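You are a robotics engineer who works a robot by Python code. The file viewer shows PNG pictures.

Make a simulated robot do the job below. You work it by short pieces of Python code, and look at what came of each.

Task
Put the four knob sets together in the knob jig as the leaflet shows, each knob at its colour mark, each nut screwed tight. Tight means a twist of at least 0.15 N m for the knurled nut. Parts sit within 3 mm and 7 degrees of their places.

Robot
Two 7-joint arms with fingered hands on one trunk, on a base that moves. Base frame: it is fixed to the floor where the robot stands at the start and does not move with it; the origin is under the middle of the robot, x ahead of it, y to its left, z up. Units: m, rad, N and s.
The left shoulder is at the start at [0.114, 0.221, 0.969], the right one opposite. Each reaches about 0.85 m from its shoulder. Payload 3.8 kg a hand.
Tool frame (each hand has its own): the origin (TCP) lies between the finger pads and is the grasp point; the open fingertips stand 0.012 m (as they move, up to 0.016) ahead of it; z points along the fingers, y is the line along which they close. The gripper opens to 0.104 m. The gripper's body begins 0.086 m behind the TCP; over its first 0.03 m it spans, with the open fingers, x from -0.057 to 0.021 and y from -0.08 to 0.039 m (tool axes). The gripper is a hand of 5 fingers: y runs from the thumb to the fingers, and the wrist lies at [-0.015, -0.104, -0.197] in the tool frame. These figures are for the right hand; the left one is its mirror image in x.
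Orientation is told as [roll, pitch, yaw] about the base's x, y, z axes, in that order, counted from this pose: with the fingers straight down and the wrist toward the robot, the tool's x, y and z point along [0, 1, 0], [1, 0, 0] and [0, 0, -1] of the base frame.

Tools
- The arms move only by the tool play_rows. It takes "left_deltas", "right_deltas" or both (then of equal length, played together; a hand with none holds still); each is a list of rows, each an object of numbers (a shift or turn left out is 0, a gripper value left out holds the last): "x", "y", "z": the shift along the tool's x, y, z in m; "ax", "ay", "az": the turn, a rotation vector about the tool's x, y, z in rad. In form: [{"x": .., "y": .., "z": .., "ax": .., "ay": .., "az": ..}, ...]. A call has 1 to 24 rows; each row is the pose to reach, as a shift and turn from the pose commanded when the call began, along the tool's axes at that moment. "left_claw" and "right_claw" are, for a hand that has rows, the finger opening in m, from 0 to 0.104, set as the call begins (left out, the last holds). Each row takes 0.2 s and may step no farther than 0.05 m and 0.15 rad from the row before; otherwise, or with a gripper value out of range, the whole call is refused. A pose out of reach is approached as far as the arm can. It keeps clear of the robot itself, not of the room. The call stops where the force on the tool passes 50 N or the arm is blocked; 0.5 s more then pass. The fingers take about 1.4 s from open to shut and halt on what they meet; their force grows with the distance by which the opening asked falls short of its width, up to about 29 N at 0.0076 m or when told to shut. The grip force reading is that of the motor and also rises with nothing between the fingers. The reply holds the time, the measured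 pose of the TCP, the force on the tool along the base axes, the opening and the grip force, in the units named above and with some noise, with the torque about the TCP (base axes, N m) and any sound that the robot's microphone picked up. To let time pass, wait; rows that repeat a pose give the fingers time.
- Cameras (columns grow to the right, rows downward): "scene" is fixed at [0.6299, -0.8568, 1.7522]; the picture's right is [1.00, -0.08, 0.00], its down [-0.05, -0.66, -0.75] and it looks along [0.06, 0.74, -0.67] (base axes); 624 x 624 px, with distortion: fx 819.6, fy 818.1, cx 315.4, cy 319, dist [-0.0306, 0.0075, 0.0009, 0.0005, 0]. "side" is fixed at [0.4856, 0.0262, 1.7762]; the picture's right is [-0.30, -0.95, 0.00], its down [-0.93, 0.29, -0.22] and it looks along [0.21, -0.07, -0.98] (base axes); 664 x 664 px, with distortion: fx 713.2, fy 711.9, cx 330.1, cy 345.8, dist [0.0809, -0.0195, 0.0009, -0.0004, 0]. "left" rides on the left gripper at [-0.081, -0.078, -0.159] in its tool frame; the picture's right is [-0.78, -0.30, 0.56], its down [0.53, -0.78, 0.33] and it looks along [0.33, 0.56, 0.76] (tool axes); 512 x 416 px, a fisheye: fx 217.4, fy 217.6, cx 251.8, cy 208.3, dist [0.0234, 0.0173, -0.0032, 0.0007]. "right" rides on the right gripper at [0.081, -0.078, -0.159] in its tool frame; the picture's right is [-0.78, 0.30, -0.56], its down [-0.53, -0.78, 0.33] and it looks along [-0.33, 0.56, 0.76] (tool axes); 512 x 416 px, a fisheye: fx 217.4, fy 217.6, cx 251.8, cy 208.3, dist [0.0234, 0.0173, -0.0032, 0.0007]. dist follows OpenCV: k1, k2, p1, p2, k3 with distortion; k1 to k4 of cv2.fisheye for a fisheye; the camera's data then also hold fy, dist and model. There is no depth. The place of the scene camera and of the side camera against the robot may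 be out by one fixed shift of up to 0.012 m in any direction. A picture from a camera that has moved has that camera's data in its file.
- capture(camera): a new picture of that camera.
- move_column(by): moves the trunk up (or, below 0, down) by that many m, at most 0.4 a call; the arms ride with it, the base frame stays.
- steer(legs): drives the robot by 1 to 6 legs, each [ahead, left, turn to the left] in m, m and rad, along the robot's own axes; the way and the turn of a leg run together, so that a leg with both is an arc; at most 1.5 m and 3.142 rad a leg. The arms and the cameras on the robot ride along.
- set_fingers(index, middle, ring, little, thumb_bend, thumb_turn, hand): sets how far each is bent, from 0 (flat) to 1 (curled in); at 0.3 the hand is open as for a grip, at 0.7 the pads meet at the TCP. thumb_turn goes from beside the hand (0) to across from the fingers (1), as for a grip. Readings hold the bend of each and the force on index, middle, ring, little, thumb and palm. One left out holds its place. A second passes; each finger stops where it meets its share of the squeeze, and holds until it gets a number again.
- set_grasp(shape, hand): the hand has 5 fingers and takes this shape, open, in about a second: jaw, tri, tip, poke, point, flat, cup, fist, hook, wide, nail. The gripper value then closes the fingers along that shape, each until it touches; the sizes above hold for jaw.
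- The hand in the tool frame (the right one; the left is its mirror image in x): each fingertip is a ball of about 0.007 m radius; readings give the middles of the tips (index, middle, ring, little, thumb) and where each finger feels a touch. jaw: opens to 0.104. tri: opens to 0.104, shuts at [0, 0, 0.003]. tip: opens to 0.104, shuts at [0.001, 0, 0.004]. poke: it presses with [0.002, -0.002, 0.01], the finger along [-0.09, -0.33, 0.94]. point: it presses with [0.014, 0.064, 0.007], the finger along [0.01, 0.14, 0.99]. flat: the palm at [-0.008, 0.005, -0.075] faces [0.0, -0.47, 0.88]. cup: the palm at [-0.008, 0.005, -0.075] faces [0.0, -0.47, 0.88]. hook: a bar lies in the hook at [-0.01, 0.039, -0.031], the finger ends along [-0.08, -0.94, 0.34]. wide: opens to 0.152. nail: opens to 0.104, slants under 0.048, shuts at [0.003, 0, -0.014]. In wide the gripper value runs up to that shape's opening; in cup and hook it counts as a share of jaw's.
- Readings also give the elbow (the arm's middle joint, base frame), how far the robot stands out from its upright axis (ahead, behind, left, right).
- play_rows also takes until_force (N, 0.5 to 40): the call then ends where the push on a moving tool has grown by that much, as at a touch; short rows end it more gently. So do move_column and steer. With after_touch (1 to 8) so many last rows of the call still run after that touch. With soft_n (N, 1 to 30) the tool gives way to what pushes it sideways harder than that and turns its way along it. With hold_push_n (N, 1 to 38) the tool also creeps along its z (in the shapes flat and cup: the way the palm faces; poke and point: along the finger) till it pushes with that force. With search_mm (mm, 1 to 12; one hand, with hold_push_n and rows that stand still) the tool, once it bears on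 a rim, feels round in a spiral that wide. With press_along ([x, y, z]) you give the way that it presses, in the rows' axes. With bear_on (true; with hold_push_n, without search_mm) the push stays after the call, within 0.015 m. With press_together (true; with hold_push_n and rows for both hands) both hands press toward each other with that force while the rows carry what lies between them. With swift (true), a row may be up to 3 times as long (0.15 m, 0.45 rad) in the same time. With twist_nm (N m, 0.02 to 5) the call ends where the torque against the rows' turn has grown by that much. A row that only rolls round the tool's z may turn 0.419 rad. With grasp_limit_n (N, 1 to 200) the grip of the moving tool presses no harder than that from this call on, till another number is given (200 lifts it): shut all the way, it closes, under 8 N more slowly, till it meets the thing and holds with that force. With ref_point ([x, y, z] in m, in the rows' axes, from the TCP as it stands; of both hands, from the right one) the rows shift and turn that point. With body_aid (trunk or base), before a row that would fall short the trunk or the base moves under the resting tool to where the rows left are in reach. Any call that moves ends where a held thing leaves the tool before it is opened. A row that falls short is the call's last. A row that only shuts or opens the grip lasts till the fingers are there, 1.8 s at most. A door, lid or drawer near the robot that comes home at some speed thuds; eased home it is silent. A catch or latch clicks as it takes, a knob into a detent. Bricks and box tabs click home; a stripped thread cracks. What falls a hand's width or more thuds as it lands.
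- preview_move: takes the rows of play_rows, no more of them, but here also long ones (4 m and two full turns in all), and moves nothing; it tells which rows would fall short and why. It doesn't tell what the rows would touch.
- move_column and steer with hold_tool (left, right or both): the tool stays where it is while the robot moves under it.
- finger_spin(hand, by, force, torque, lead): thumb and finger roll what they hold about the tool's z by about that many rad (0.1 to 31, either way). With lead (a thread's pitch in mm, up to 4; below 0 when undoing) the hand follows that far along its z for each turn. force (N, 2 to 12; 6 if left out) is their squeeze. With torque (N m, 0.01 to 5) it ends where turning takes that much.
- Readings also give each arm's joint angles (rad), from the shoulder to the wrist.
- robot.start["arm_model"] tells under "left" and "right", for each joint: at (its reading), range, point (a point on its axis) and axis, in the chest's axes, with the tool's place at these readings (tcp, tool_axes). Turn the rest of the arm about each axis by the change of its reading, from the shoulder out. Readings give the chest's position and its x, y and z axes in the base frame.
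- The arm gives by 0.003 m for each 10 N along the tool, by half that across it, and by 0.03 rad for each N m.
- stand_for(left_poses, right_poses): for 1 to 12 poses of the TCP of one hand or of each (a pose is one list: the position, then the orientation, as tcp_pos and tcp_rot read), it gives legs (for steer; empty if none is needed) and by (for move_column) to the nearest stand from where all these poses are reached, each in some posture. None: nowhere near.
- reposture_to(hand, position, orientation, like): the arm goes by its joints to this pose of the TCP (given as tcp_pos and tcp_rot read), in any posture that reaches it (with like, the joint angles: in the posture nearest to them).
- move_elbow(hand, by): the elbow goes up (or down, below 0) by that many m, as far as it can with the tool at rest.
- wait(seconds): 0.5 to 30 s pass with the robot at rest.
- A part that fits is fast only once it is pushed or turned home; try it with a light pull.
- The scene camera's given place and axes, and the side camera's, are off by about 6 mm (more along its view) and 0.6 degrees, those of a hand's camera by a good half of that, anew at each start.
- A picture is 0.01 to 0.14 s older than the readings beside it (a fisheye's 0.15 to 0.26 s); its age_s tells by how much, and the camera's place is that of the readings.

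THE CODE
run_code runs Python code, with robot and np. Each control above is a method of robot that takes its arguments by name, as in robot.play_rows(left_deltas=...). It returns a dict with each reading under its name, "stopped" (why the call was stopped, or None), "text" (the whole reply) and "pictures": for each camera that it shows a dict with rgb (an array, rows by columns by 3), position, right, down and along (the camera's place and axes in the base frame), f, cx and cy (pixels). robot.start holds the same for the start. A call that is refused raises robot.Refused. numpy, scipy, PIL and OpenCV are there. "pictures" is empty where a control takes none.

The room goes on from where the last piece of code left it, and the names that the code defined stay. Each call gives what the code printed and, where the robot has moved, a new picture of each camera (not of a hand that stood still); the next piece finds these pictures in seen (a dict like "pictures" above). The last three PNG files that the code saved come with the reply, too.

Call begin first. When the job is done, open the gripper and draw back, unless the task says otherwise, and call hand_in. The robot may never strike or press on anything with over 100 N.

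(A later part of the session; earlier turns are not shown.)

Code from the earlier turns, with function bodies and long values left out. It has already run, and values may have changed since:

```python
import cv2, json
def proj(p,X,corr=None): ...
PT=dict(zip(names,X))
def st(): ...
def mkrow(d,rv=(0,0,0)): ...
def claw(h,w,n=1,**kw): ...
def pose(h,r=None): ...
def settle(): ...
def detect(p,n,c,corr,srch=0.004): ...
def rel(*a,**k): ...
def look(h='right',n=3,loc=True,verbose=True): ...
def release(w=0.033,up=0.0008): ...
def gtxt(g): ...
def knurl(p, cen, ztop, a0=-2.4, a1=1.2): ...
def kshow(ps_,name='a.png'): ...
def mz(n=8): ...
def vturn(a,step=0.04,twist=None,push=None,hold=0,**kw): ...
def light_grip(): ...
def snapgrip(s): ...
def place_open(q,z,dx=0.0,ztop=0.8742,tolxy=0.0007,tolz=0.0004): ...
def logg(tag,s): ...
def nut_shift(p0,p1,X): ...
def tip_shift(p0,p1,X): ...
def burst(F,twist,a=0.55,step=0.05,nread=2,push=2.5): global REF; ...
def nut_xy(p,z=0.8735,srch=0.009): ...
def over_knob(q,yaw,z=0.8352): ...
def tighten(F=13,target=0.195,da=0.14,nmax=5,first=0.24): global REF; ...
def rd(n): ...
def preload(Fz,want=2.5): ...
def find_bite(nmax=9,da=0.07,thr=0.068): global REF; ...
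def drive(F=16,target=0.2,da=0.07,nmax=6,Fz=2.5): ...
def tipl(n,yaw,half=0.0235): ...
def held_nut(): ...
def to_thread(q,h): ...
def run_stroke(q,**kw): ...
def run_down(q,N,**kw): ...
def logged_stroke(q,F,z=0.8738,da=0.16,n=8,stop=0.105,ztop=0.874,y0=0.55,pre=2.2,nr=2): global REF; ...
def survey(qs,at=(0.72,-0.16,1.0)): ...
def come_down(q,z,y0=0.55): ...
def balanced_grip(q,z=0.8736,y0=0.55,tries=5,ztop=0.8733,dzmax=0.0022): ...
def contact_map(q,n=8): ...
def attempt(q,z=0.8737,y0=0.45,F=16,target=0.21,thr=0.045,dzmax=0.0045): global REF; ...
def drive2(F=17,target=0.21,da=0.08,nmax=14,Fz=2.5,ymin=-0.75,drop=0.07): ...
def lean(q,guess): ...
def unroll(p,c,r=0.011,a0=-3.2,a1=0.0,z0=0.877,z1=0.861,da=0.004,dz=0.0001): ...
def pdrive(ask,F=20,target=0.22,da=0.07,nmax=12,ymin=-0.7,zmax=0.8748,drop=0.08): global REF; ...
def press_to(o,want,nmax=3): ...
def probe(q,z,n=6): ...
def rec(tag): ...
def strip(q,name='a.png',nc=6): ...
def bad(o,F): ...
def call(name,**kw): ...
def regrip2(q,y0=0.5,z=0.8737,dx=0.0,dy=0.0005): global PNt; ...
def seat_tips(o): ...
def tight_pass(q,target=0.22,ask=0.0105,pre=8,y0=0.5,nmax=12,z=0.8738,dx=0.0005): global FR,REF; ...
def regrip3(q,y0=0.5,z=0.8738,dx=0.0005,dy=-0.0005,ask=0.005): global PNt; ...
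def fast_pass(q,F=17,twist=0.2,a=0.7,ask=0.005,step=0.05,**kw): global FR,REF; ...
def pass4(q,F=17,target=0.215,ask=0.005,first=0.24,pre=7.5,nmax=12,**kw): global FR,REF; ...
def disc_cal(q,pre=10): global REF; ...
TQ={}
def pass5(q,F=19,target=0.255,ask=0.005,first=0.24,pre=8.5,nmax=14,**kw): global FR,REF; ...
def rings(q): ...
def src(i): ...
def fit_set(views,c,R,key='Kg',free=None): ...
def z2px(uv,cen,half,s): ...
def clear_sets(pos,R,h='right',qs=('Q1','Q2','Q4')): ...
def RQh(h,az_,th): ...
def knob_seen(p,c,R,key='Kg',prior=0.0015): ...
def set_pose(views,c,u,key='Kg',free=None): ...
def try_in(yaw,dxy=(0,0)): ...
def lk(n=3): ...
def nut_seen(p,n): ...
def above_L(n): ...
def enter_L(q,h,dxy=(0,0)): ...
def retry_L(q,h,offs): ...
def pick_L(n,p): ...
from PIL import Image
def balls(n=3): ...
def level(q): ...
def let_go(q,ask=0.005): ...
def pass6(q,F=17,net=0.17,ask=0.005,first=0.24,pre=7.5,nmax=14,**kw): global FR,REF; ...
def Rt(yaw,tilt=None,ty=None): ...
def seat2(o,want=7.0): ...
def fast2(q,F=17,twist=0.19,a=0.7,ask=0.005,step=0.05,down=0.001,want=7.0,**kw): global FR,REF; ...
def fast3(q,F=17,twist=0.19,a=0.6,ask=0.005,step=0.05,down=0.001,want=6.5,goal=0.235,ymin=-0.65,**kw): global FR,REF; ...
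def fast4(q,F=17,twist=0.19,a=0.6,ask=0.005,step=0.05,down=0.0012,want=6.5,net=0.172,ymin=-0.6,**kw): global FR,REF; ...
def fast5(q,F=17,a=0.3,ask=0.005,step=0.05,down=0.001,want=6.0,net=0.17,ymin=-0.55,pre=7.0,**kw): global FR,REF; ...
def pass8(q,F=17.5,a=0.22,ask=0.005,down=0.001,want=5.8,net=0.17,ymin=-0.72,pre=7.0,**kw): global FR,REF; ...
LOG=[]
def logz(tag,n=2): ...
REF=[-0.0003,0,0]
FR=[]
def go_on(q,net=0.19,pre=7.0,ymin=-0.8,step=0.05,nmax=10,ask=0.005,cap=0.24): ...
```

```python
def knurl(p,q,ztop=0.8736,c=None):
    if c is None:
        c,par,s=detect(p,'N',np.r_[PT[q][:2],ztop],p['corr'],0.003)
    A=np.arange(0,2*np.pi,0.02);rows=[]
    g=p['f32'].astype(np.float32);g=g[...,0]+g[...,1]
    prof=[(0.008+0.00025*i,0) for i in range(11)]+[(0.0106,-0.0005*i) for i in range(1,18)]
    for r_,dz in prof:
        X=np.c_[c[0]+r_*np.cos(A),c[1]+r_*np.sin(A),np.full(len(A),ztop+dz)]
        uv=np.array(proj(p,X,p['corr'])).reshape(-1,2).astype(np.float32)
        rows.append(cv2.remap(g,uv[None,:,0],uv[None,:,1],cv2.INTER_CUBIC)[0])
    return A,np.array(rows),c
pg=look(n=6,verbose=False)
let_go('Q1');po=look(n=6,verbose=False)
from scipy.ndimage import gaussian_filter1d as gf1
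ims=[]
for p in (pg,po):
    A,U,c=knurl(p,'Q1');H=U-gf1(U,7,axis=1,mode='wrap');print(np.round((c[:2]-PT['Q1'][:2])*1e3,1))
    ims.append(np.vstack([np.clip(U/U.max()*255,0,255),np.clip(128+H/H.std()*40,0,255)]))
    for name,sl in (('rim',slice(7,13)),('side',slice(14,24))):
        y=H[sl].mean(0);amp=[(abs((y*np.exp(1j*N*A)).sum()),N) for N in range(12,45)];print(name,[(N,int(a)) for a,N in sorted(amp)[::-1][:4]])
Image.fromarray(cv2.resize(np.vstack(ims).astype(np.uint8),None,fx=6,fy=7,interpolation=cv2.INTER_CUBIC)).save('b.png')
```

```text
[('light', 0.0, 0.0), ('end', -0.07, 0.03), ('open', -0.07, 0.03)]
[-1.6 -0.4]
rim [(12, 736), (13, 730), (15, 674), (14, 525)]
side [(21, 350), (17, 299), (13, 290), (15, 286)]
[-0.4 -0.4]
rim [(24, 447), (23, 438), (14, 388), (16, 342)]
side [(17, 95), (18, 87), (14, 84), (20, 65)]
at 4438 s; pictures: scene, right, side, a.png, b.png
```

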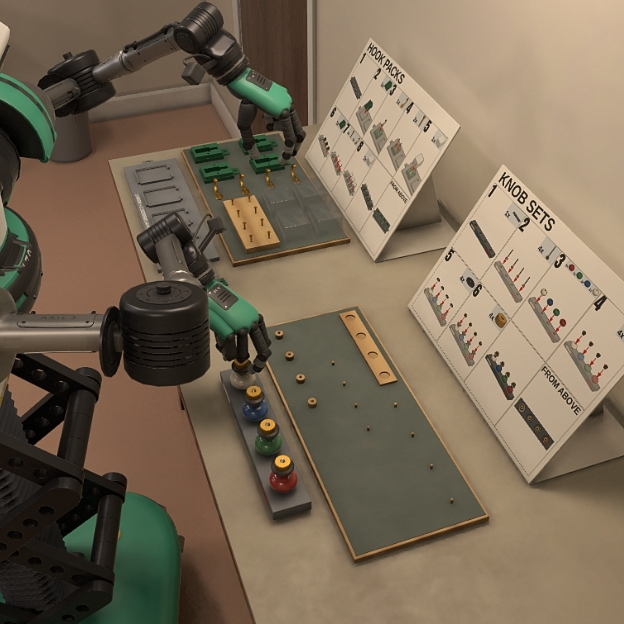

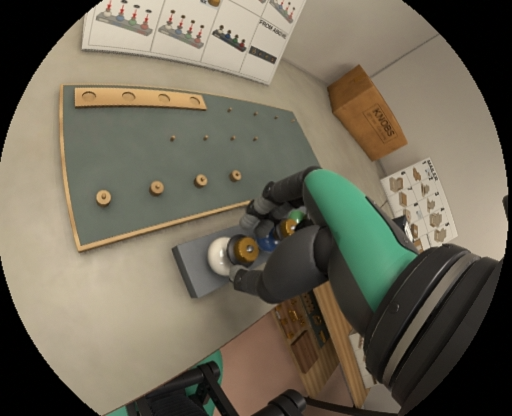

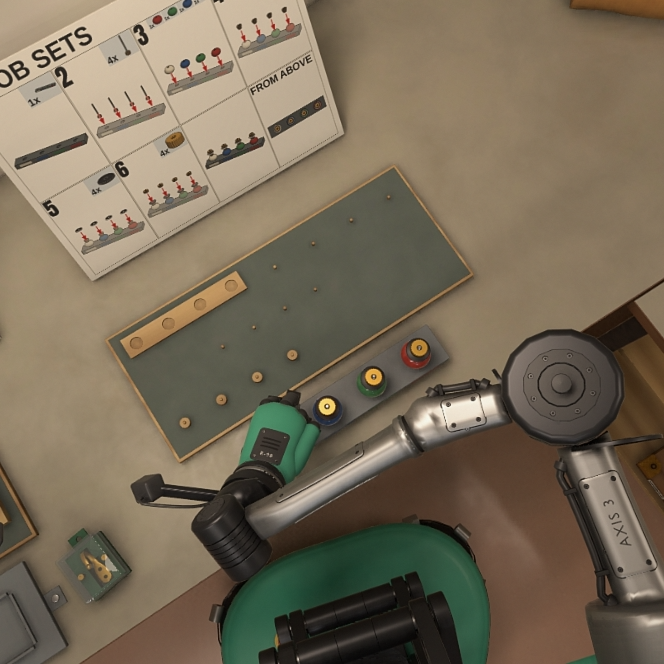

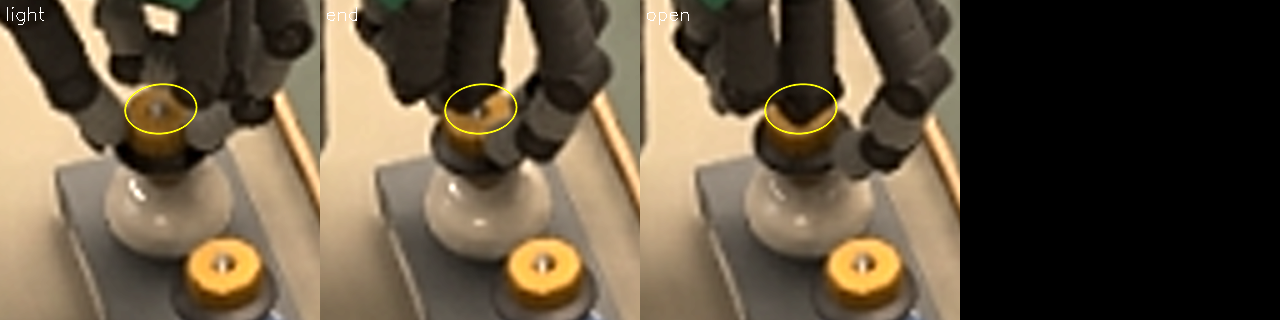

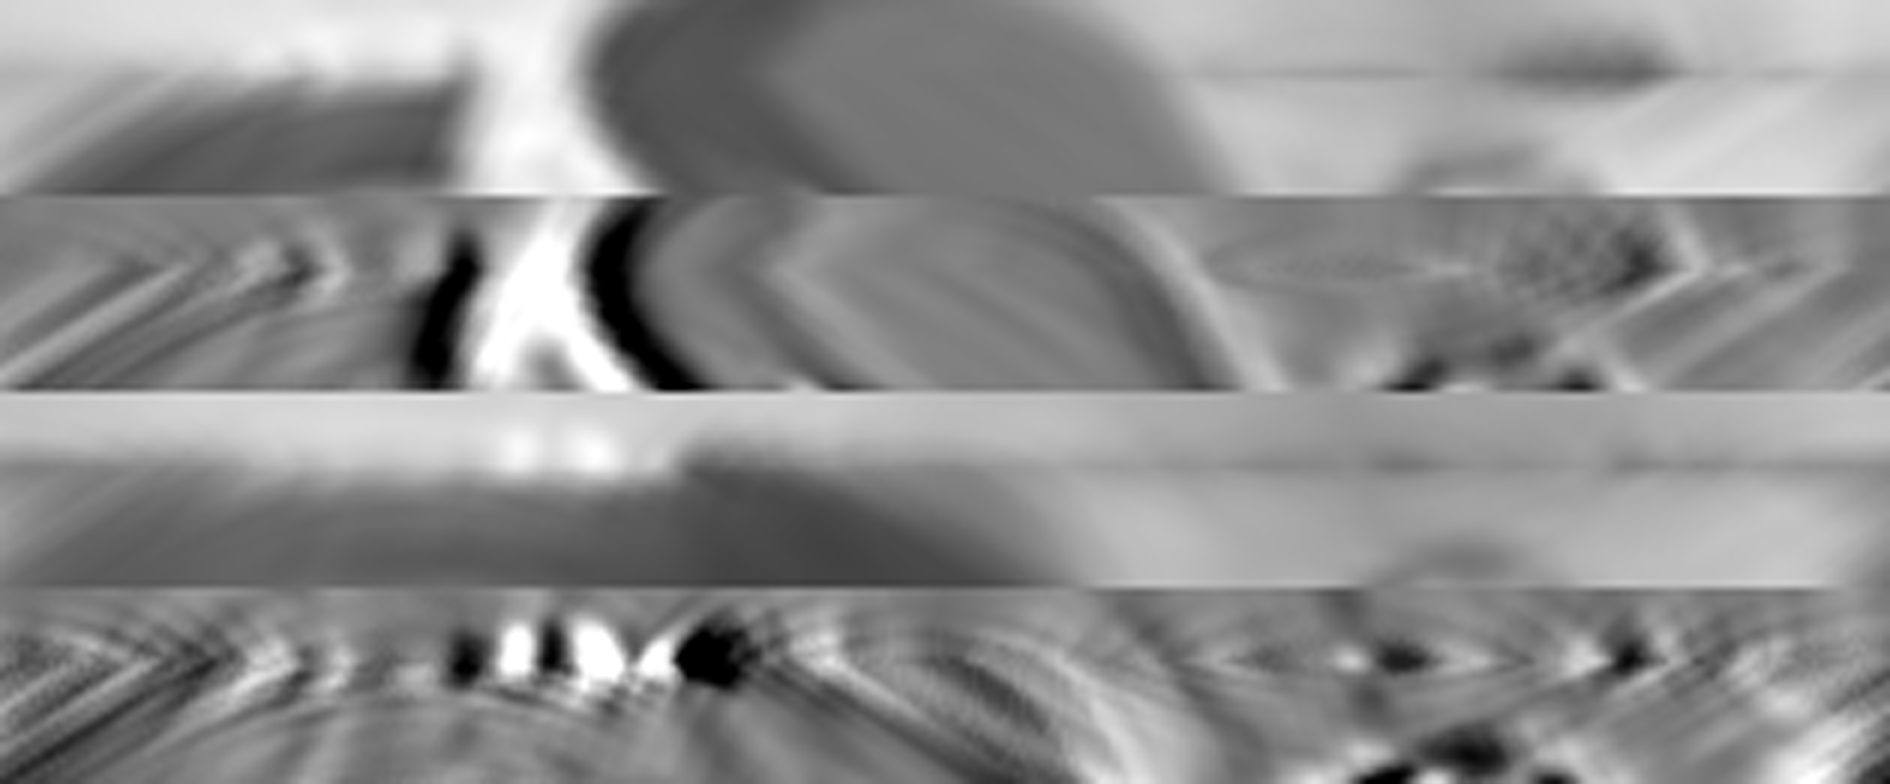

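```python
def go_on2(q,goal=0.25,pre=7.5,ymin=-0.8,step=0.05,nmax=10,ask=0.005,fy=-1.2,o=None):
    if o is None: o=logz('now',1)
    Ms=[]
    for k in range(nmax):
        if o['M']>goal-0.012:
            o2=logz('hold',2);m=(2*o2['M']+3*o['M'])/5;o=o2;Ms.append((round(m,3),round(float(o['F'][2]),1),'hold'))
            if m>goal-0.012: print('  GOAL');break
        d=o['P'][2,0]-o['cen'][0]
        b=(not np.isfinite(o['dz']).all() and 'lost touch') or (o['F'][2]>14 and 'Fz') or (o['bz'].mean()>0.8733 and 'rode up') or ((o['f'][1]-o['f'][0]>10 or o['f'][0]-o['f'][1]>15) and 'unbalanced') or (o['rad']<0.0134 and 'sunk in') or (o['yaw']<ymin and 'end of turn') or (o['f'][0]>26 and 'index high') or (d>0.0025 and 'thumb creeping') or (d<-0.0062 and 'thumb far back')
        if b: print('  stop',b);break
        da=float(np.clip((goal-o['M'])/0.6,0.05,0.12))
        dz=np.clip((pre-o['F'][2])*0.0003,0,0.0008);dy=np.clip((o['Ft'][1]-fy)*0.00015,-0.0004,0.0004);n=int(np.ceil(da/step));ax=pose('right')[1].T@np.array([0,0,-1.])
        r=call('play_rows',right_deltas=[mkrow((ax*dz+[0,dy,0])*(i+1)/n,ax*da*(i+1)/n) for i in range(n)],ref_point=[REF[0],REF[1],0.0035])
        o=logz('turn (%.2f)%s'%(r['right_moment'][2],' STOP' if r['stopped'] else ''),2);o['M']=(2*o['M']+r['right_moment'][2])/3;Ms.append((round(o['M'],3),round(float(o['F'][2]),1),round(o['yaw'],2)))
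    safe=np.isfinite(o['dz']).all() and o['rad']<0.018 and o['F'][2]>3.5 and o['P'][2,0]-o['cen'][0]<0.0056
    rec('end');TQ.setdefault(q,[]).append(Ms)
    if safe: let_go(q,ask)
    else: strip(q,nc=4);print('  FINGERS STILL SHUT')
    return Ms
def pass9(q,F=21,a=0.15,ask=0.005,down=0.001,want=5.8,goal=0.25,ymin=-0.8,pre=7.5,**kw):
    global REF,FR;REF=[-0.0003,0,0];FR=[]
    o=regrip3(q,ask=ask,**kw);rec('light')
    o,ok=seat2(o,want)
    if not ok or bad(o,20): print('no seat');let_go(q,ask);return None
    rel('right',[0,0,-down],n=3,right_claw=ask,grasp_limit_n=F);o=logz('squeeze',2)
    if bad(o,F+2) or o['rad']<0.0136: print('bad squeeze');let_go(q,ask);return None
    dy=np.clip((o['Ft'][1]+1.2)*0.0002,-0.0004,0.0006);ax=pose('right')[1].T@np.array([0,0,-1.])
    call('play_rows',right_deltas=[mkrow(np.array([0,dy,0])*(i+1)/3,ax*a*(i+1)/3) for i in range(3)],ref_point=[REF[0],REF[1],0.0035])
    return go_on2(q,goal=goal,pre=pre,ymin=ymin,ask=ask)
TILT,TY=0.055,0.06
print(pass9('Q1',F=21,y0=0.08,dx=0.0005,dy=0.0002))
```

```text
  err [ 0.2 -0.2 -0.2] k 7 nut [-0.6  1. ] s 3.4
  light yaw 0.08 M 0.005 Fz 0.6 Fxy [0.5 0.4] f [2.8 1.6 3. ] cen [-1.4 -0.4] thx -0.4 rad 15.5 ball [1.4 3.4 1.9] tz [-1.8  2.2  2.3] tr [13.5 10.2 10.3]
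  seat yaw 0.08 M 0.025 Fz 3.5 Fxy [-0.   2.3] f [4.8 1.8 3.2] cen [-1.4 -0.4] thx -0.4 rad 15.5 ball [1.2 3.1 1.7] tz [-3.6  2.8  1.3] tr [13.2 10.2 11.8]
  seat yaw 0.08 M 0.015 Fz 4.6 Fxy [1.1 1.7] f [5.4 1.8 3.8] cen [-1.4 -0.4] thx -0.4 rad 15.5 ball [-0.1  1.9  0.4] tz [-5.3  2.2 -0.9] tr [14.1  9.6 11.2]
  seat yaw 0.08 M 0.015 Fz 6.6 Fxy [0.8 3. ] f [7.  2.2 4. ] cen [-1.4 -0.4] thx -0.4 rad 15.5 ball [-0.2  1.8  0.2] tz [-5.3  0.3 -1.6] tr [14.  10.  11.6]
  squeeze yaw 0.08 M 0.015 Fz 9.4 Fxy [1.6 2.5] f [16.4  9.6 18.8] cen [-0.3  0.5] thx 0.4 rad 14.6 ball [1.1 2.2 1.8] tz [-4.7  2.5  0.1] tr [13.4 10.  11.5]
  now yaw -0.07 M 0.050 Fz 8.0 Fxy [-0.2  1.2] f [14.8  9.7 19.1] cen [-0.1  0.5] thx -0.8 rad 14.3 ball [1.4 3.1 2.1] tz [-4.8  2.9 -0.1] tr [13.3  9.8 12.1]
  turn (0.06) yaw -0.19 M 0.125 Fz 9.3 Fxy [0.5 2.3] f [15.4  9.1 18.6] cen [0.2 0.7] thx -0.5 rad 14.2 ball [0.1 1.7 2.2] tz [-5.2  2.3  0.3] tr [12.4 10.2 12. ]
  turn (0.19) yaw -0.31 M 0.160 Fz 8.8 Fxy [0.1 0.6] f [15.5  7.4 19.6] cen [-0.1  0.8] thx -0.7 rad 14.4 ball [0.3 2.  1.7] tz [-4.7  2.8 -0.3] tr [12.4 10.1 11.5]
  turn (0.21) yaw -0.42 M 0.215 Fz 9.4 Fxy [0.1 1.6] f [20.7  7.4 17.6] cen [-1.5 -0.5] thx 0.8 rad 14.6 ball [0.8 2.1 1.5] tz [-4.   3.   0.9] tr [13.8  9.4 10.7]
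  turn (0.01) yaw -0.49 M -0.030 Fz 13.7 Fxy [-0.4  2.7] f [11.6 19.   5.4] cen [-4.1  2.4] thx 1.6 rad 11.7 ball [5.1 5.4 5.1] tz [-2.5  2.3  0.3] tr [ 8.1 10.4 10.7]
  stop rode up
[('light', 0.0, 0.0), ('end', -0.18, 0.39)]
  FINGERS STILL SHUT
[(0.103, 9.3, -0.19), (0.17, 8.8, -0.31), (0.213, 9.4, -0.42), (-0.017, 13.7, -0.49)]
at 4470 s; pictures: scene, right, side, a.png
```

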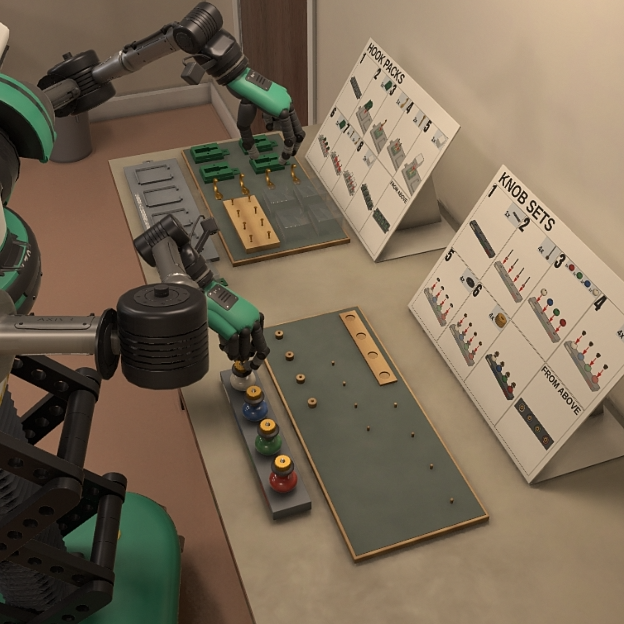

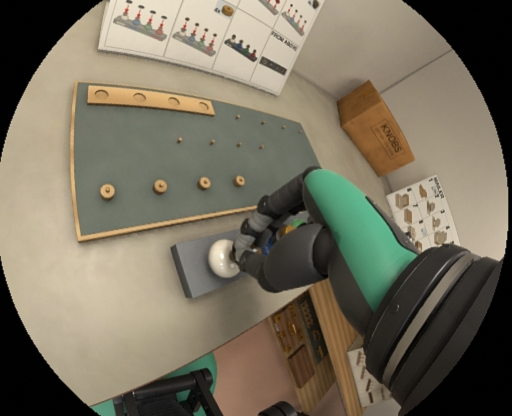

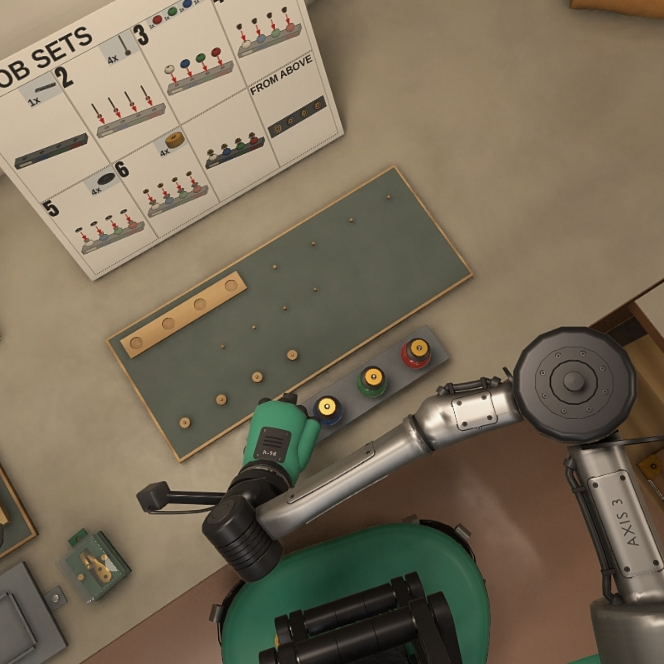

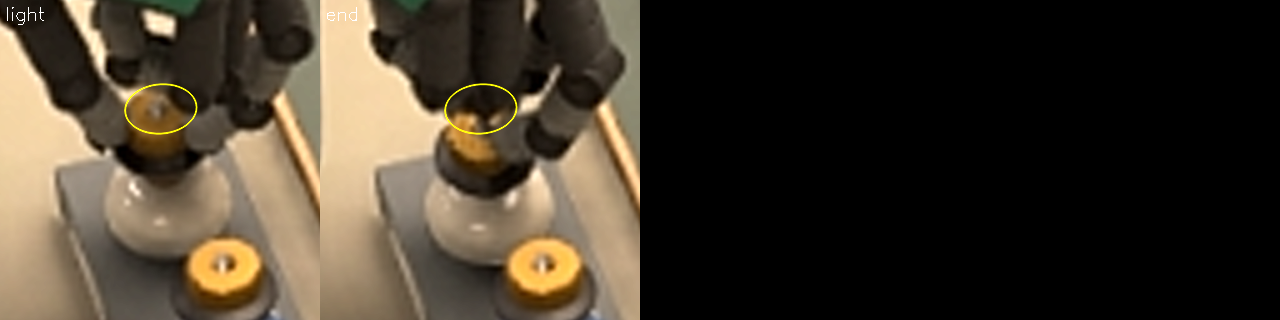

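```python
FR=[];rec('start')
r=rel('right',[0,0,0.009],n=6,right_claw=0.005,grasp_limit_n=3);print(r['right_force'],r['right_finger forces']);rec('up')
r=rel('right',[0,0,0.012],n=3);print(r['right_force'],r['right_finger forces'])
r=rel('right',[0,0,0.02],n=3);s=settle();print(s['right_force'],s['right_finger forces'],s['right_tcp_pos']);rec('clear')
assert s['right_tcp_pos'][2]>0.90 and max(s['right_finger forces'])<8
strip('Q1',nc=4)
```

```text
[1.0, -0.9, 0.6] [0.0, 2.0, 0.0, 0.0, 1.1, 0.0]
STOPPED stopped in row 3 (right hand): the held thing left the tool; the commanded pose is now the measured one
[-0.8, -0.7, -0.1] [0.1, 0.0, 0.0, 0.1, 0.0, 0.0]
[0.9, -0.1, -0.3] [0.1, 0.0, 0.1, 0.1, 0.1, 0.1] [0.5828, 0.0633, 0.9109]
[('start', 0.0, 0.0), ('up', -0.23, -0.1), ('clear', 0.09, -0.49)]
at 4475 s; pictures: scene, right, side, a.png
```

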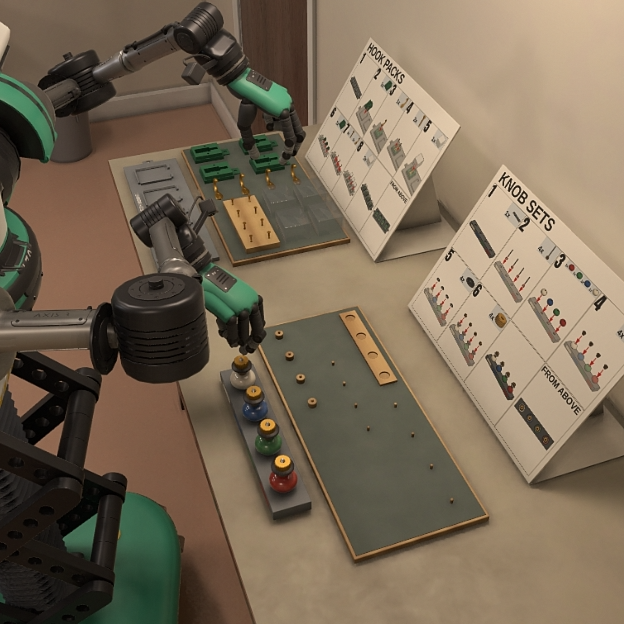

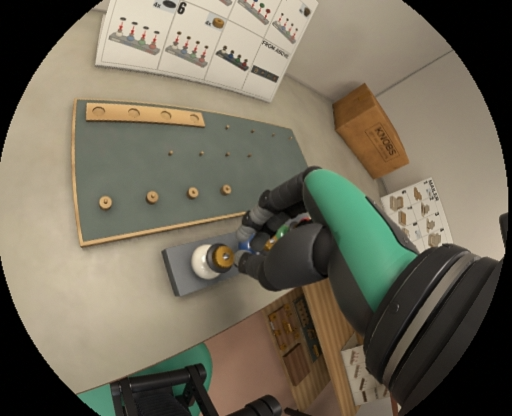

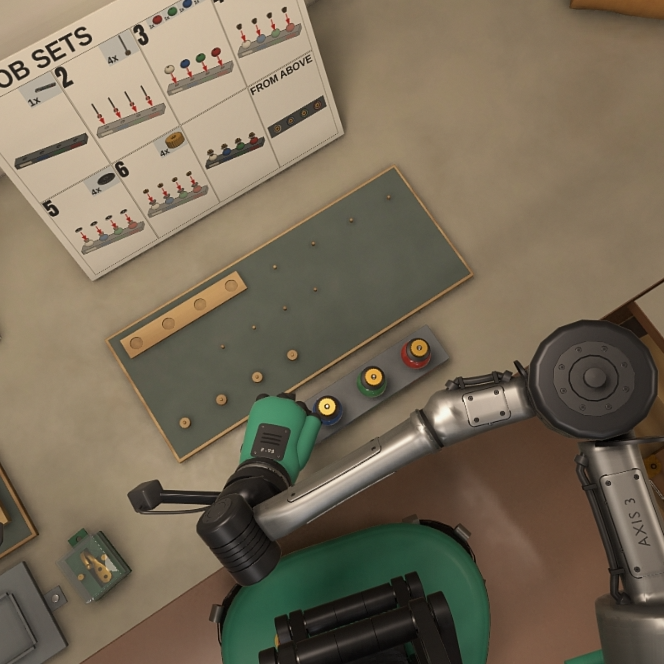

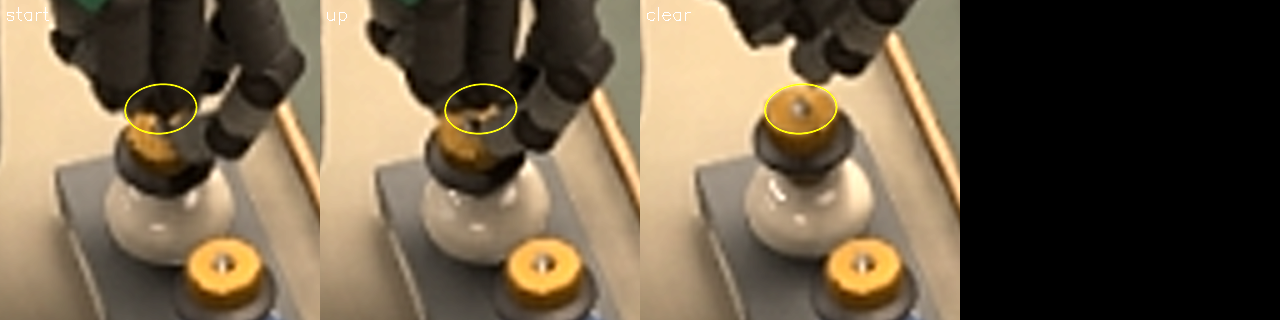

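```python
TILT,TY=0.052,0.068
claw('right',0.033,n=3);REF=[-0.0003,0,0];FR=[]
o=regrip3('Q1',y0=0.15,dx=0.0003,dy=0.0004);rec('light');claw('right',0.005,n=1,grasp_limit_n=2.0)
A0=[];A1=[]
for k in range(2):
    r=vturn(0.12,step=0.05);o=logz('free (%.2f)'%r['right_moment'][2],2);A0+=[r['right_moment'][2],o['M'],o['M']]
o,ok=seat2(o,7.3)
for k in range(4):
    if o['bz'].mean()>0.8735 or o['F'][2]>13 or not np.isfinite(o['dz']).all(): break
    da=0.18 if k==0 else 0.1;dz=np.clip((8.5-o['F'][2])*0.0003,0,0.0008);n=int(np.ceil(da/0.05));ax=pose('right')[1].T@np.array([0,0,-1.])
    r=call('play_rows',right_deltas=[mkrow(ax*dz*(i+1)/n,ax*da*(i+1)/n) for i in range(n)],ref_point=[REF[0],REF[1],0.0035])
    o=logz('pressed (%.2f)'%r['right_moment'][2],2);A1+=[r['right_moment'][2],o['M'],o['M']]
rec('end'); rel('right',[0,0,0.003],n=3); release(up=0); settle(); rec('open'); strip('Q1',nc=4); print(np.mean(A0), np.mean(A1))
```

```text
err [ 0.5 -0.4 -0.3] k 5 nut [-0.4  0.9] s 3.2
  light yaw 0.16 M -0.010 Fz -0.2 Fxy [ 0.2 -0.2] f [1.2 1.2 2.4] cen [1.1 1. ] thx 0.1 rad 15.9 ball [1.1 1.9 1.3] tz [0.5 1.6 1.4] tr [ 9.8 11.3 10.8]
  free (-0.01) yaw 0.03 M 0.020 Fz 0.0 Fxy [-0.3  0.2] f [0.8 1.4 2. ] cen [-0.1  0.6] thx 0.1 rad 15.5 ball [2.2 2.8 2.2] tz [1.8 3.8 2.4] tr [11.5 10.9 10.8]
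  free (0.03) yaw -0.08 M 0.050 Fz 0.1 Fxy [-0.1  1.2] f [0.8 1.2 1.8] cen [-0.1  0.6] thx 0.1 rad 15.5 ball [1.8 2.3 1.8] tz [1.5 2.7 2.3] tr [10.9 10.  10.5]
  seat yaw -0.08 M 0.010 Fz 0.2 Fxy [0.3 0.3] f [0.9 1.3 1.8] cen [-0.1  0.6] thx 0.1 rad 15.5 ball [1.8 2.3 1.8] tz [1.4 3.4 1.7] tr [11.4 10.  10.4]
  seat yaw -0.08 M 0.010 Fz 3.4 Fxy [-1.   1.3] f [1.  3.  2.2] cen [-0.1  0.6] thx 0.1 rad 15.5 ball [1.4 1.9 1.3] tz [ 1.2 -1.   2. ] tr [11.1 10.7 10.3]
  seat yaw -0.08 M 0.020 Fz 4.7 Fxy [-0.8  0.8] f [1.  4.  2.2] cen [0.3 0.5] thx 0.1 rad 15.4 ball [1.2 2.9 1.1] tz [ 1.  -2.6 -0. ] tr [10.8 10.3 11. ]
  seat yaw -0.08 M 0.010 Fz 4.9 Fxy [-0.2  1. ] f [1.  3.6 2.7] cen [0.3 0.5] thx 0.1 rad 15.4 ball [1.1 2.8 1. ] tz [-0.1 -1.3  0.3] tr [10.9 11.2 11.4]
  seat yaw -0.08 M 0.015 Fz 6.4 Fxy [-0.6  1.6] f [1.  5.2 3.1] cen [0.3 0.5] thx 0.1 rad 15.4 ball [0.9 2.6 0.8] tz [-0.2 -2.8  0. ] tr [11.  11.  11.5]
  seat yaw -0.08 M -0.010 Fz 9.1 Fxy [-1.1  1.1] f [1.2 5.8 4.4] cen [0.3 0.5] thx 0.1 rad 15.4 ball [0.2 1.9 0.1] tz [-2.  -3.  -1.8] tr [11.1 10.9 12.5]
  pressed (0.06) yaw -0.27 M 0.055 Fz 7.3 Fxy [-0.3  1.8] f [0.6 8.2 3. ] cen [ 0.7 -0.2] thx -1.4 rad 15.8 ball [1.4 2.2 1.1] tz [ 1.4 -3.4 -1. ] tr [11.3 11.3 11. ]
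  pressed (0.05) yaw -0.37 M 0.080 Fz 9.1 Fxy [-0.7  1.8] f [0.8 9.9 3.6] cen [ 0.8 -0.3] thx -1.1 rad 15.9 ball [1.2 2.  0.7] tz [ 0.6 -3.6  0.6] tr [11.7 11.4 10.5]
  pressed (0.05) yaw -0.46 M 0.085 Fz 8.6 Fxy [0.3 1.9] f [ 0.7 10.6  3.4] cen [ 0.8 -0.3] thx -1.1 rad 15.9 ball [1.3 2.1 0.9] tz [ 1.  -3.4  0.2] tr [10.6 11.8 10.9]
  pressed (0.05) yaw -0.56 M 0.055 Fz 9.4 Fxy [0.7 2.2] f [ 0.4 11.9  2.8] cen [0.7 0.1] thx 0.4 rad 15.5 ball [-0.4  0.5 -0.4] tz [-0.5 -5.2 -2.2] tr [10.2 11.5 12.4]
[('light', 0.0, 0.0), ('end', -0.19, 0.13), ('open', -0.14, 0.07)]
0.02666666666666667 0.06333333333333334
at 4515 s; pictures: scene, right, side, a.png
```

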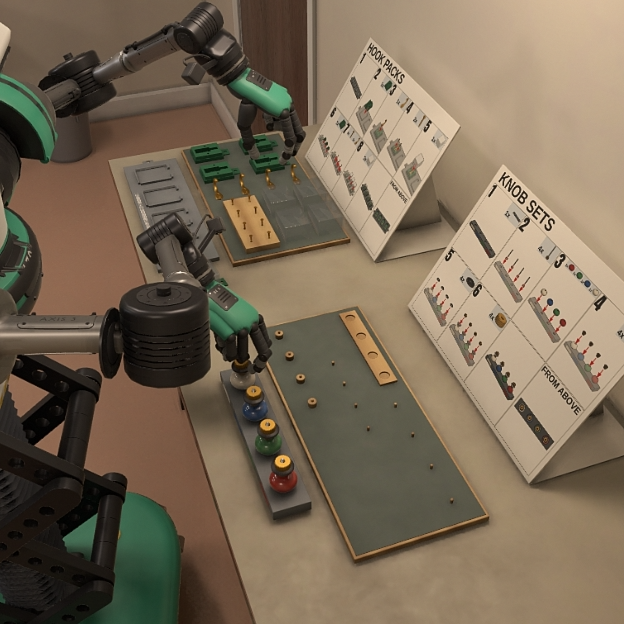

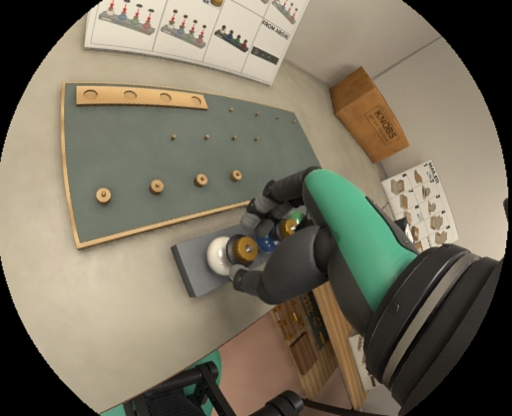

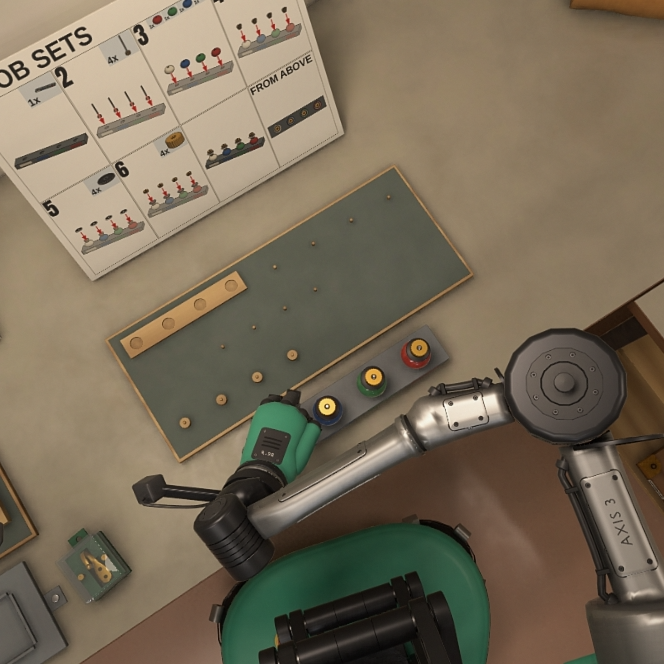

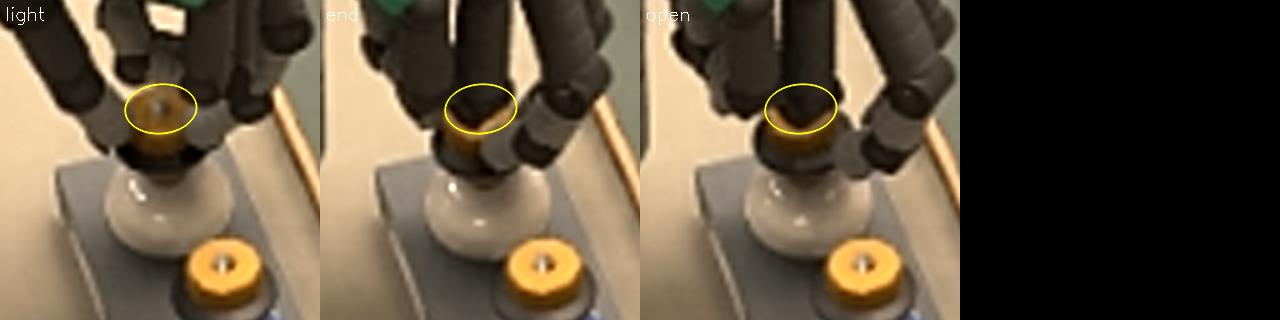

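```python
def netM(o):
    D=o['f']*np.clip((o['dz']-0.0005)/0.006,0,1);d=D@np.array([0.0061,0.0047,0.005])
    return o['M']-min(d,0.0061*(o['F'][2]+5))
def go_on3(q,goal=0.175,pre=7.0,ymin=-0.8,step=0.05,nmax=11,ask=0.005,fy=0.0):
    o=logz('now',1);Ms=[]
    for k in range(nmax):
        nt=netM(o) if np.isfinite(o['dz']).all() else 0
        if k and nt>goal-0.012:
            o2=logz('hold',2);m=(2*netM(o2)+3*nt)/5;o=o2;nt=m;Ms.append((round(m,3),'hold'))
            if m>goal-0.008: print('  GOAL');break
        d=o['P'][2,0]-o['cen'][0]
        b=(not np.isfinite(o['dz']).all() and 'lost touch') or (o['F'][2]>14 and 'Fz') or (o['bz'].mean()>0.8733 and 'rode up') or ((o['f'][1]-o['f'][0]>10 or o['f'][0]-o['f'][1]>14) and 'unbalanced') or (o['rad']<0.0134 and 'sunk in') or (o['yaw']<ymin and 'end of turn') or (o['f'][0]>24 and 'index high') or (d>0.0027 and 'thumb creeping') or (d<-0.0062 and 'thumb far back')
        if b: print('  stop',b);break
        da=float(np.clip((goal-nt)/0.5,0.05,0.13))
        dz=np.clip((pre-o['F'][2])*0.0003,0,0.0008);dy=np.clip((o['Ft'][1]-fy)*0.00012,-0.0003,0.0003);n=int(np.ceil(da/step));ax=pose('right')[1].T@np.array([0,0,-1.])
        r=call('play_rows',right_deltas=[mkrow((ax*dz+[0,dy,0])*(i+1)/n,ax*da*(i+1)/n) for i in range(n)],ref_point=[REF[0],REF[1],0.0035])
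        o=logz('turn (%.2f)%s'%(r['right_moment'][2],' STOP' if r['stopped'] else ''),2);o['M']=(2*o['M']+r['right_moment'][2])/3;Ms.append((round(o['M'],3),round(float(netM(o)),3),round(o['yaw'],2)))
    safe=np.isfinite(o['dz']).all() and o['rad']<0.018 and o['F'][2]>3.5 and o['P'][2,0]-o['cen'][0]<0.0056 and o['bz'].mean()<0.874
    rec('end');TQ.setdefault(q,[]).append(Ms)
    if safe: let_go(q,ask)
    else: strip(q,nc=4);print('  FINGERS STILL SHUT')
    return Ms
def pass10(q,F=19,a=0.2,ask=0.005,down=0.001,want=5.5,goal=0.175,ymin=-0.8,pre=7.0,**kw):
    global REF,FR;REF=[-0.0003,0,0];FR=[]
    o=regrip3(q,ask=ask,**kw);rec('light')
    o,ok=seat2(o,want)
    if not ok or bad(o,20): print('no seat');let_go(q,ask);return None
    rel('right',[0,0,-down],n=3,right_claw=ask,grasp_limit_n=F);o=logz('squeeze',1)
    if bad(o,F+2) or o['rad']<0.0136: print('bad squeeze');let_go(q,ask);return None
    vturn(a,step=0.05)
    return go_on3(q,goal=goal,pre=pre,ymin=ymin,ask=ask)
print([ (round(o['M'],3),round(float(netM(o)),3)) for o in LOG if o['M']>0.17 and np.isfinite(o['dz']).all()])
TILT,TY=0.055,0.05
print(pass10('Q1',F=19,y0=0.27,dx=0.0004,dy=0.0002))
```

```text
[(0.18, 0.108), (0.18, 0.111), (0.197, 0.13), (0.223, 0.136), (0.193, 0.108), (0.213, 0.125)]
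  err [ 0.1 -0.6  0.2] k 3 nut [-1.2  0.5] s 2.9
  light yaw 0.27 M 0.010 Fz 0.4 Fxy [-0.2  0.1] f [1.5 1.6 3. ] cen [-0.3 -0.4] thx -0.5 rad 16.5 ball [1.4 1.9 0.6] tz [0.8 1.3 0.5] tr [12.  11.5 10.4]
  seat yaw 0.27 M 0.025 Fz 2.7 Fxy [-0.6  0.4] f [1.5 3.  3.4] cen [-0.3 -0.4] thx -0.5 rad 16.5 ball [1.1 1.6 0.3] tz [ 0.4 -1.1  0.5] tr [12.5 11.7 10.3]
  seat yaw 0.27 M 0.020 Fz 3.5 Fxy [-0.2  0.8] f [1.7 3.  3.8] cen [ 0.5 -0. ] thx -0.5 rad 16.9 ball [ 0.8  2.5 -0.1] tz [ 1.2 -2.   0.7] tr [11.9 12.  11.1]
  seat yaw 0.27 M 0.040 Fz 6.0 Fxy [-0.3 -0.4] f [1.9 3.4 4. ] cen [2.  0.2] thx 1.4 rad 17.0 ball [0.6 2.5 0.4] tz [ 0.3 -2.1 -0.3] tr [10.1 12.7 11.4]
  squeeze yaw 0.27 M 0.030 Fz 7.4 Fxy [-0.5  0.1] f [ 9.2 11.7 19.8] cen [0.7 1.5] thx 0.6 rad 15.5 ball [-0.7  1.5  0.5] tz [-4.5 -0.9  0.8] tr [12.4 11.5 11.7]
  now yaw 0.07 M 0.060 Fz 7.6 Fxy [-0.8 -0.5] f [12.  11.7 20. ] cen [0.2 1.2] thx -2.4 rad 15.4 ball [0.6 2.3 1.5] tz [-0.8 -0.1  1.2] tr [11.6 10.3 11.2]
  turn (0.14) yaw -0.06 M 0.095 Fz 7.5 Fxy [0.7 0.7] f [12.6 10.9 17.6] cen [0.  1.1] thx -1.1 rad 15.5 ball [0.7 2.9 1.3] tz [-1.1  0.6  1.1] tr [12.  10.6 11.8]
  turn (0.14) yaw -0.19 M 0.120 Fz 7.3 Fxy [1.  0.4] f [12.4 12.  18.4] cen [-2.5  1.5] thx -0.1 rad 14.9 ball [1.9 2.8 0. ] tz [-1.1  1.1  0.5] tr [12.8  8.7 12. ]
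  turn (0.18) yaw -0.32 M 0.150 Fz 7.9 Fxy [2. 1.] f [13.8 12.4 18. ] cen [-2.5  1.3] thx -1.1 rad 15.0 ball [ 0.6  1.6 -0.1] tz [-4.5 -0.6 -0.9] tr [12.8 10.8 10.2]
  turn (0.24) yaw -0.44 M 0.205 Fz 6.7 Fxy [0.8 0.2] f [15.1 12.2 18.6] cen [-1.5  0.8] thx -0.5 rad 14.6 ball [0.9 0.2 0.6] tz [-3.7  0.4 -0.7] tr [13.  11.1  9.8]
  turn (0.25) yaw -0.50 M 0.215 Fz 8.2 Fxy [1.5 0.2] f [15.7 12.4 18.8] cen [-1.  1.] thx 0.0 rad 14.8 ball [ 0.5  0.3 -0.1] tz [-3.9 -0.5  0.3] tr [12.2 11.3 10.6]
  turn (0.05) yaw -0.56 M 0.055 Fz 6.8 Fxy [ 4.4 -2. ] f [ 4.7  9.5 30.3] cen [-1.9  0.9] thx 8.0 rad 12.4 ball [2.2 1.9 2.5] tz [-3.4  0.2 -5.5] tr [10.  10.8 12. ]
  stop sunk in
[('light', 0.0, 0.0), ('end', -0.14, -0.09)]
  FINGERS STILL SHUT
[(0.11, 0.082, -0.06), (0.127, 0.086, -0.19), (0.16, 0.082, -0.32), (0.217, 0.146, -0.44), (0.227, 0.161, -0.5), (0.053, -0.019, -0.56)]
at 4547 s; pictures: scene, right, side, a.png
```

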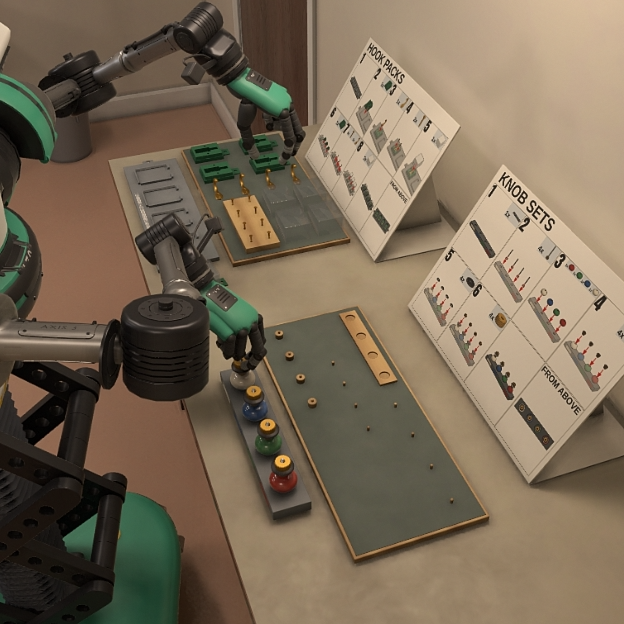

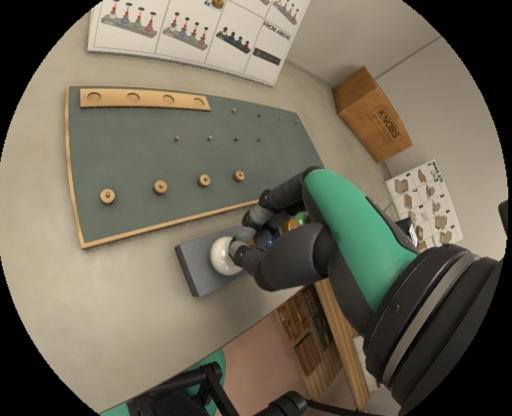

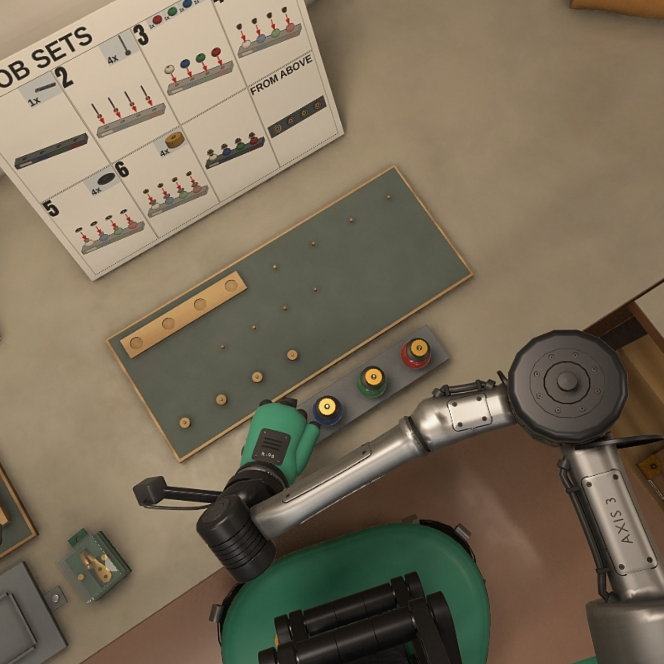

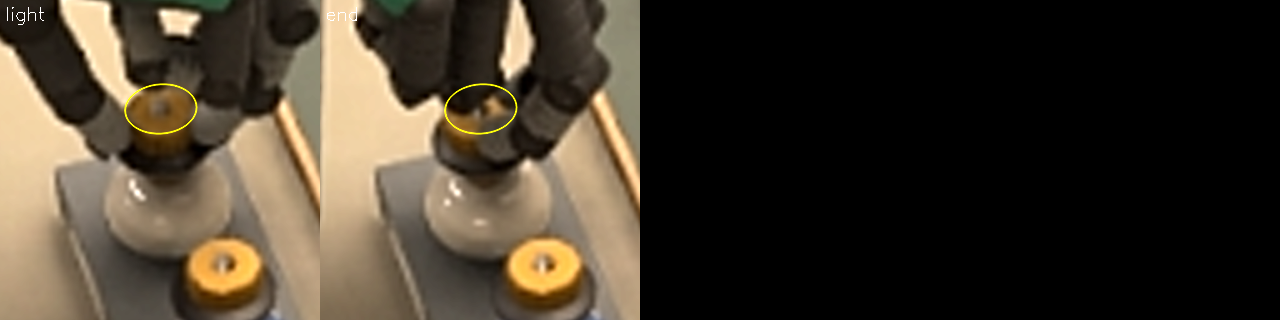

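```python
FR=[];rec('start')
claw('right',0.005,n=3,grasp_limit_n=3);o=logz('eased',1);rec('eased')
if np.isfinite(o['f']).all():
    claw('right',0.020,n=3);o=logz('part open',1);rec('part')
    claw('right',0.033,n=3);s=settle();print(s['right_force'],s['right_finger forces']);rec('open')
strip('Q1',nc=4)
```

```text
eased yaw -0.56 M -0.010 Fz 10.1 Fxy [ 1.8 -1.8] f [1.8 1.9 9.2] cen [-1.8  0.8] thx 3.5 rad 14.0 ball [1.7 1.9 1.8] tz [-5.5  1.1 -5.7] tr [13.5 11.2 14.2]
  part open yaw -0.56 M 0.010 Fz 0.1 Fxy [0.4 0. ] f [0.1 0.1 0.1] cen [-2.7  1.2] thx 2.1 rad 17.1 ball [1.8 1.8 1.5] tz [nan nan nan] tr [nan nan nan]
[0.7, 0.5, 1.0] [0.0, 0.1, 0.1, 0.0, 0.0, 0.1]
[('start', 0.0, 0.0), ('eased', -0.11, 0.29), ('part', 0.04, 0.05), ('open', 0.06, -0.02)]
at 4553 s; pictures: scene, right, side, a.png
```

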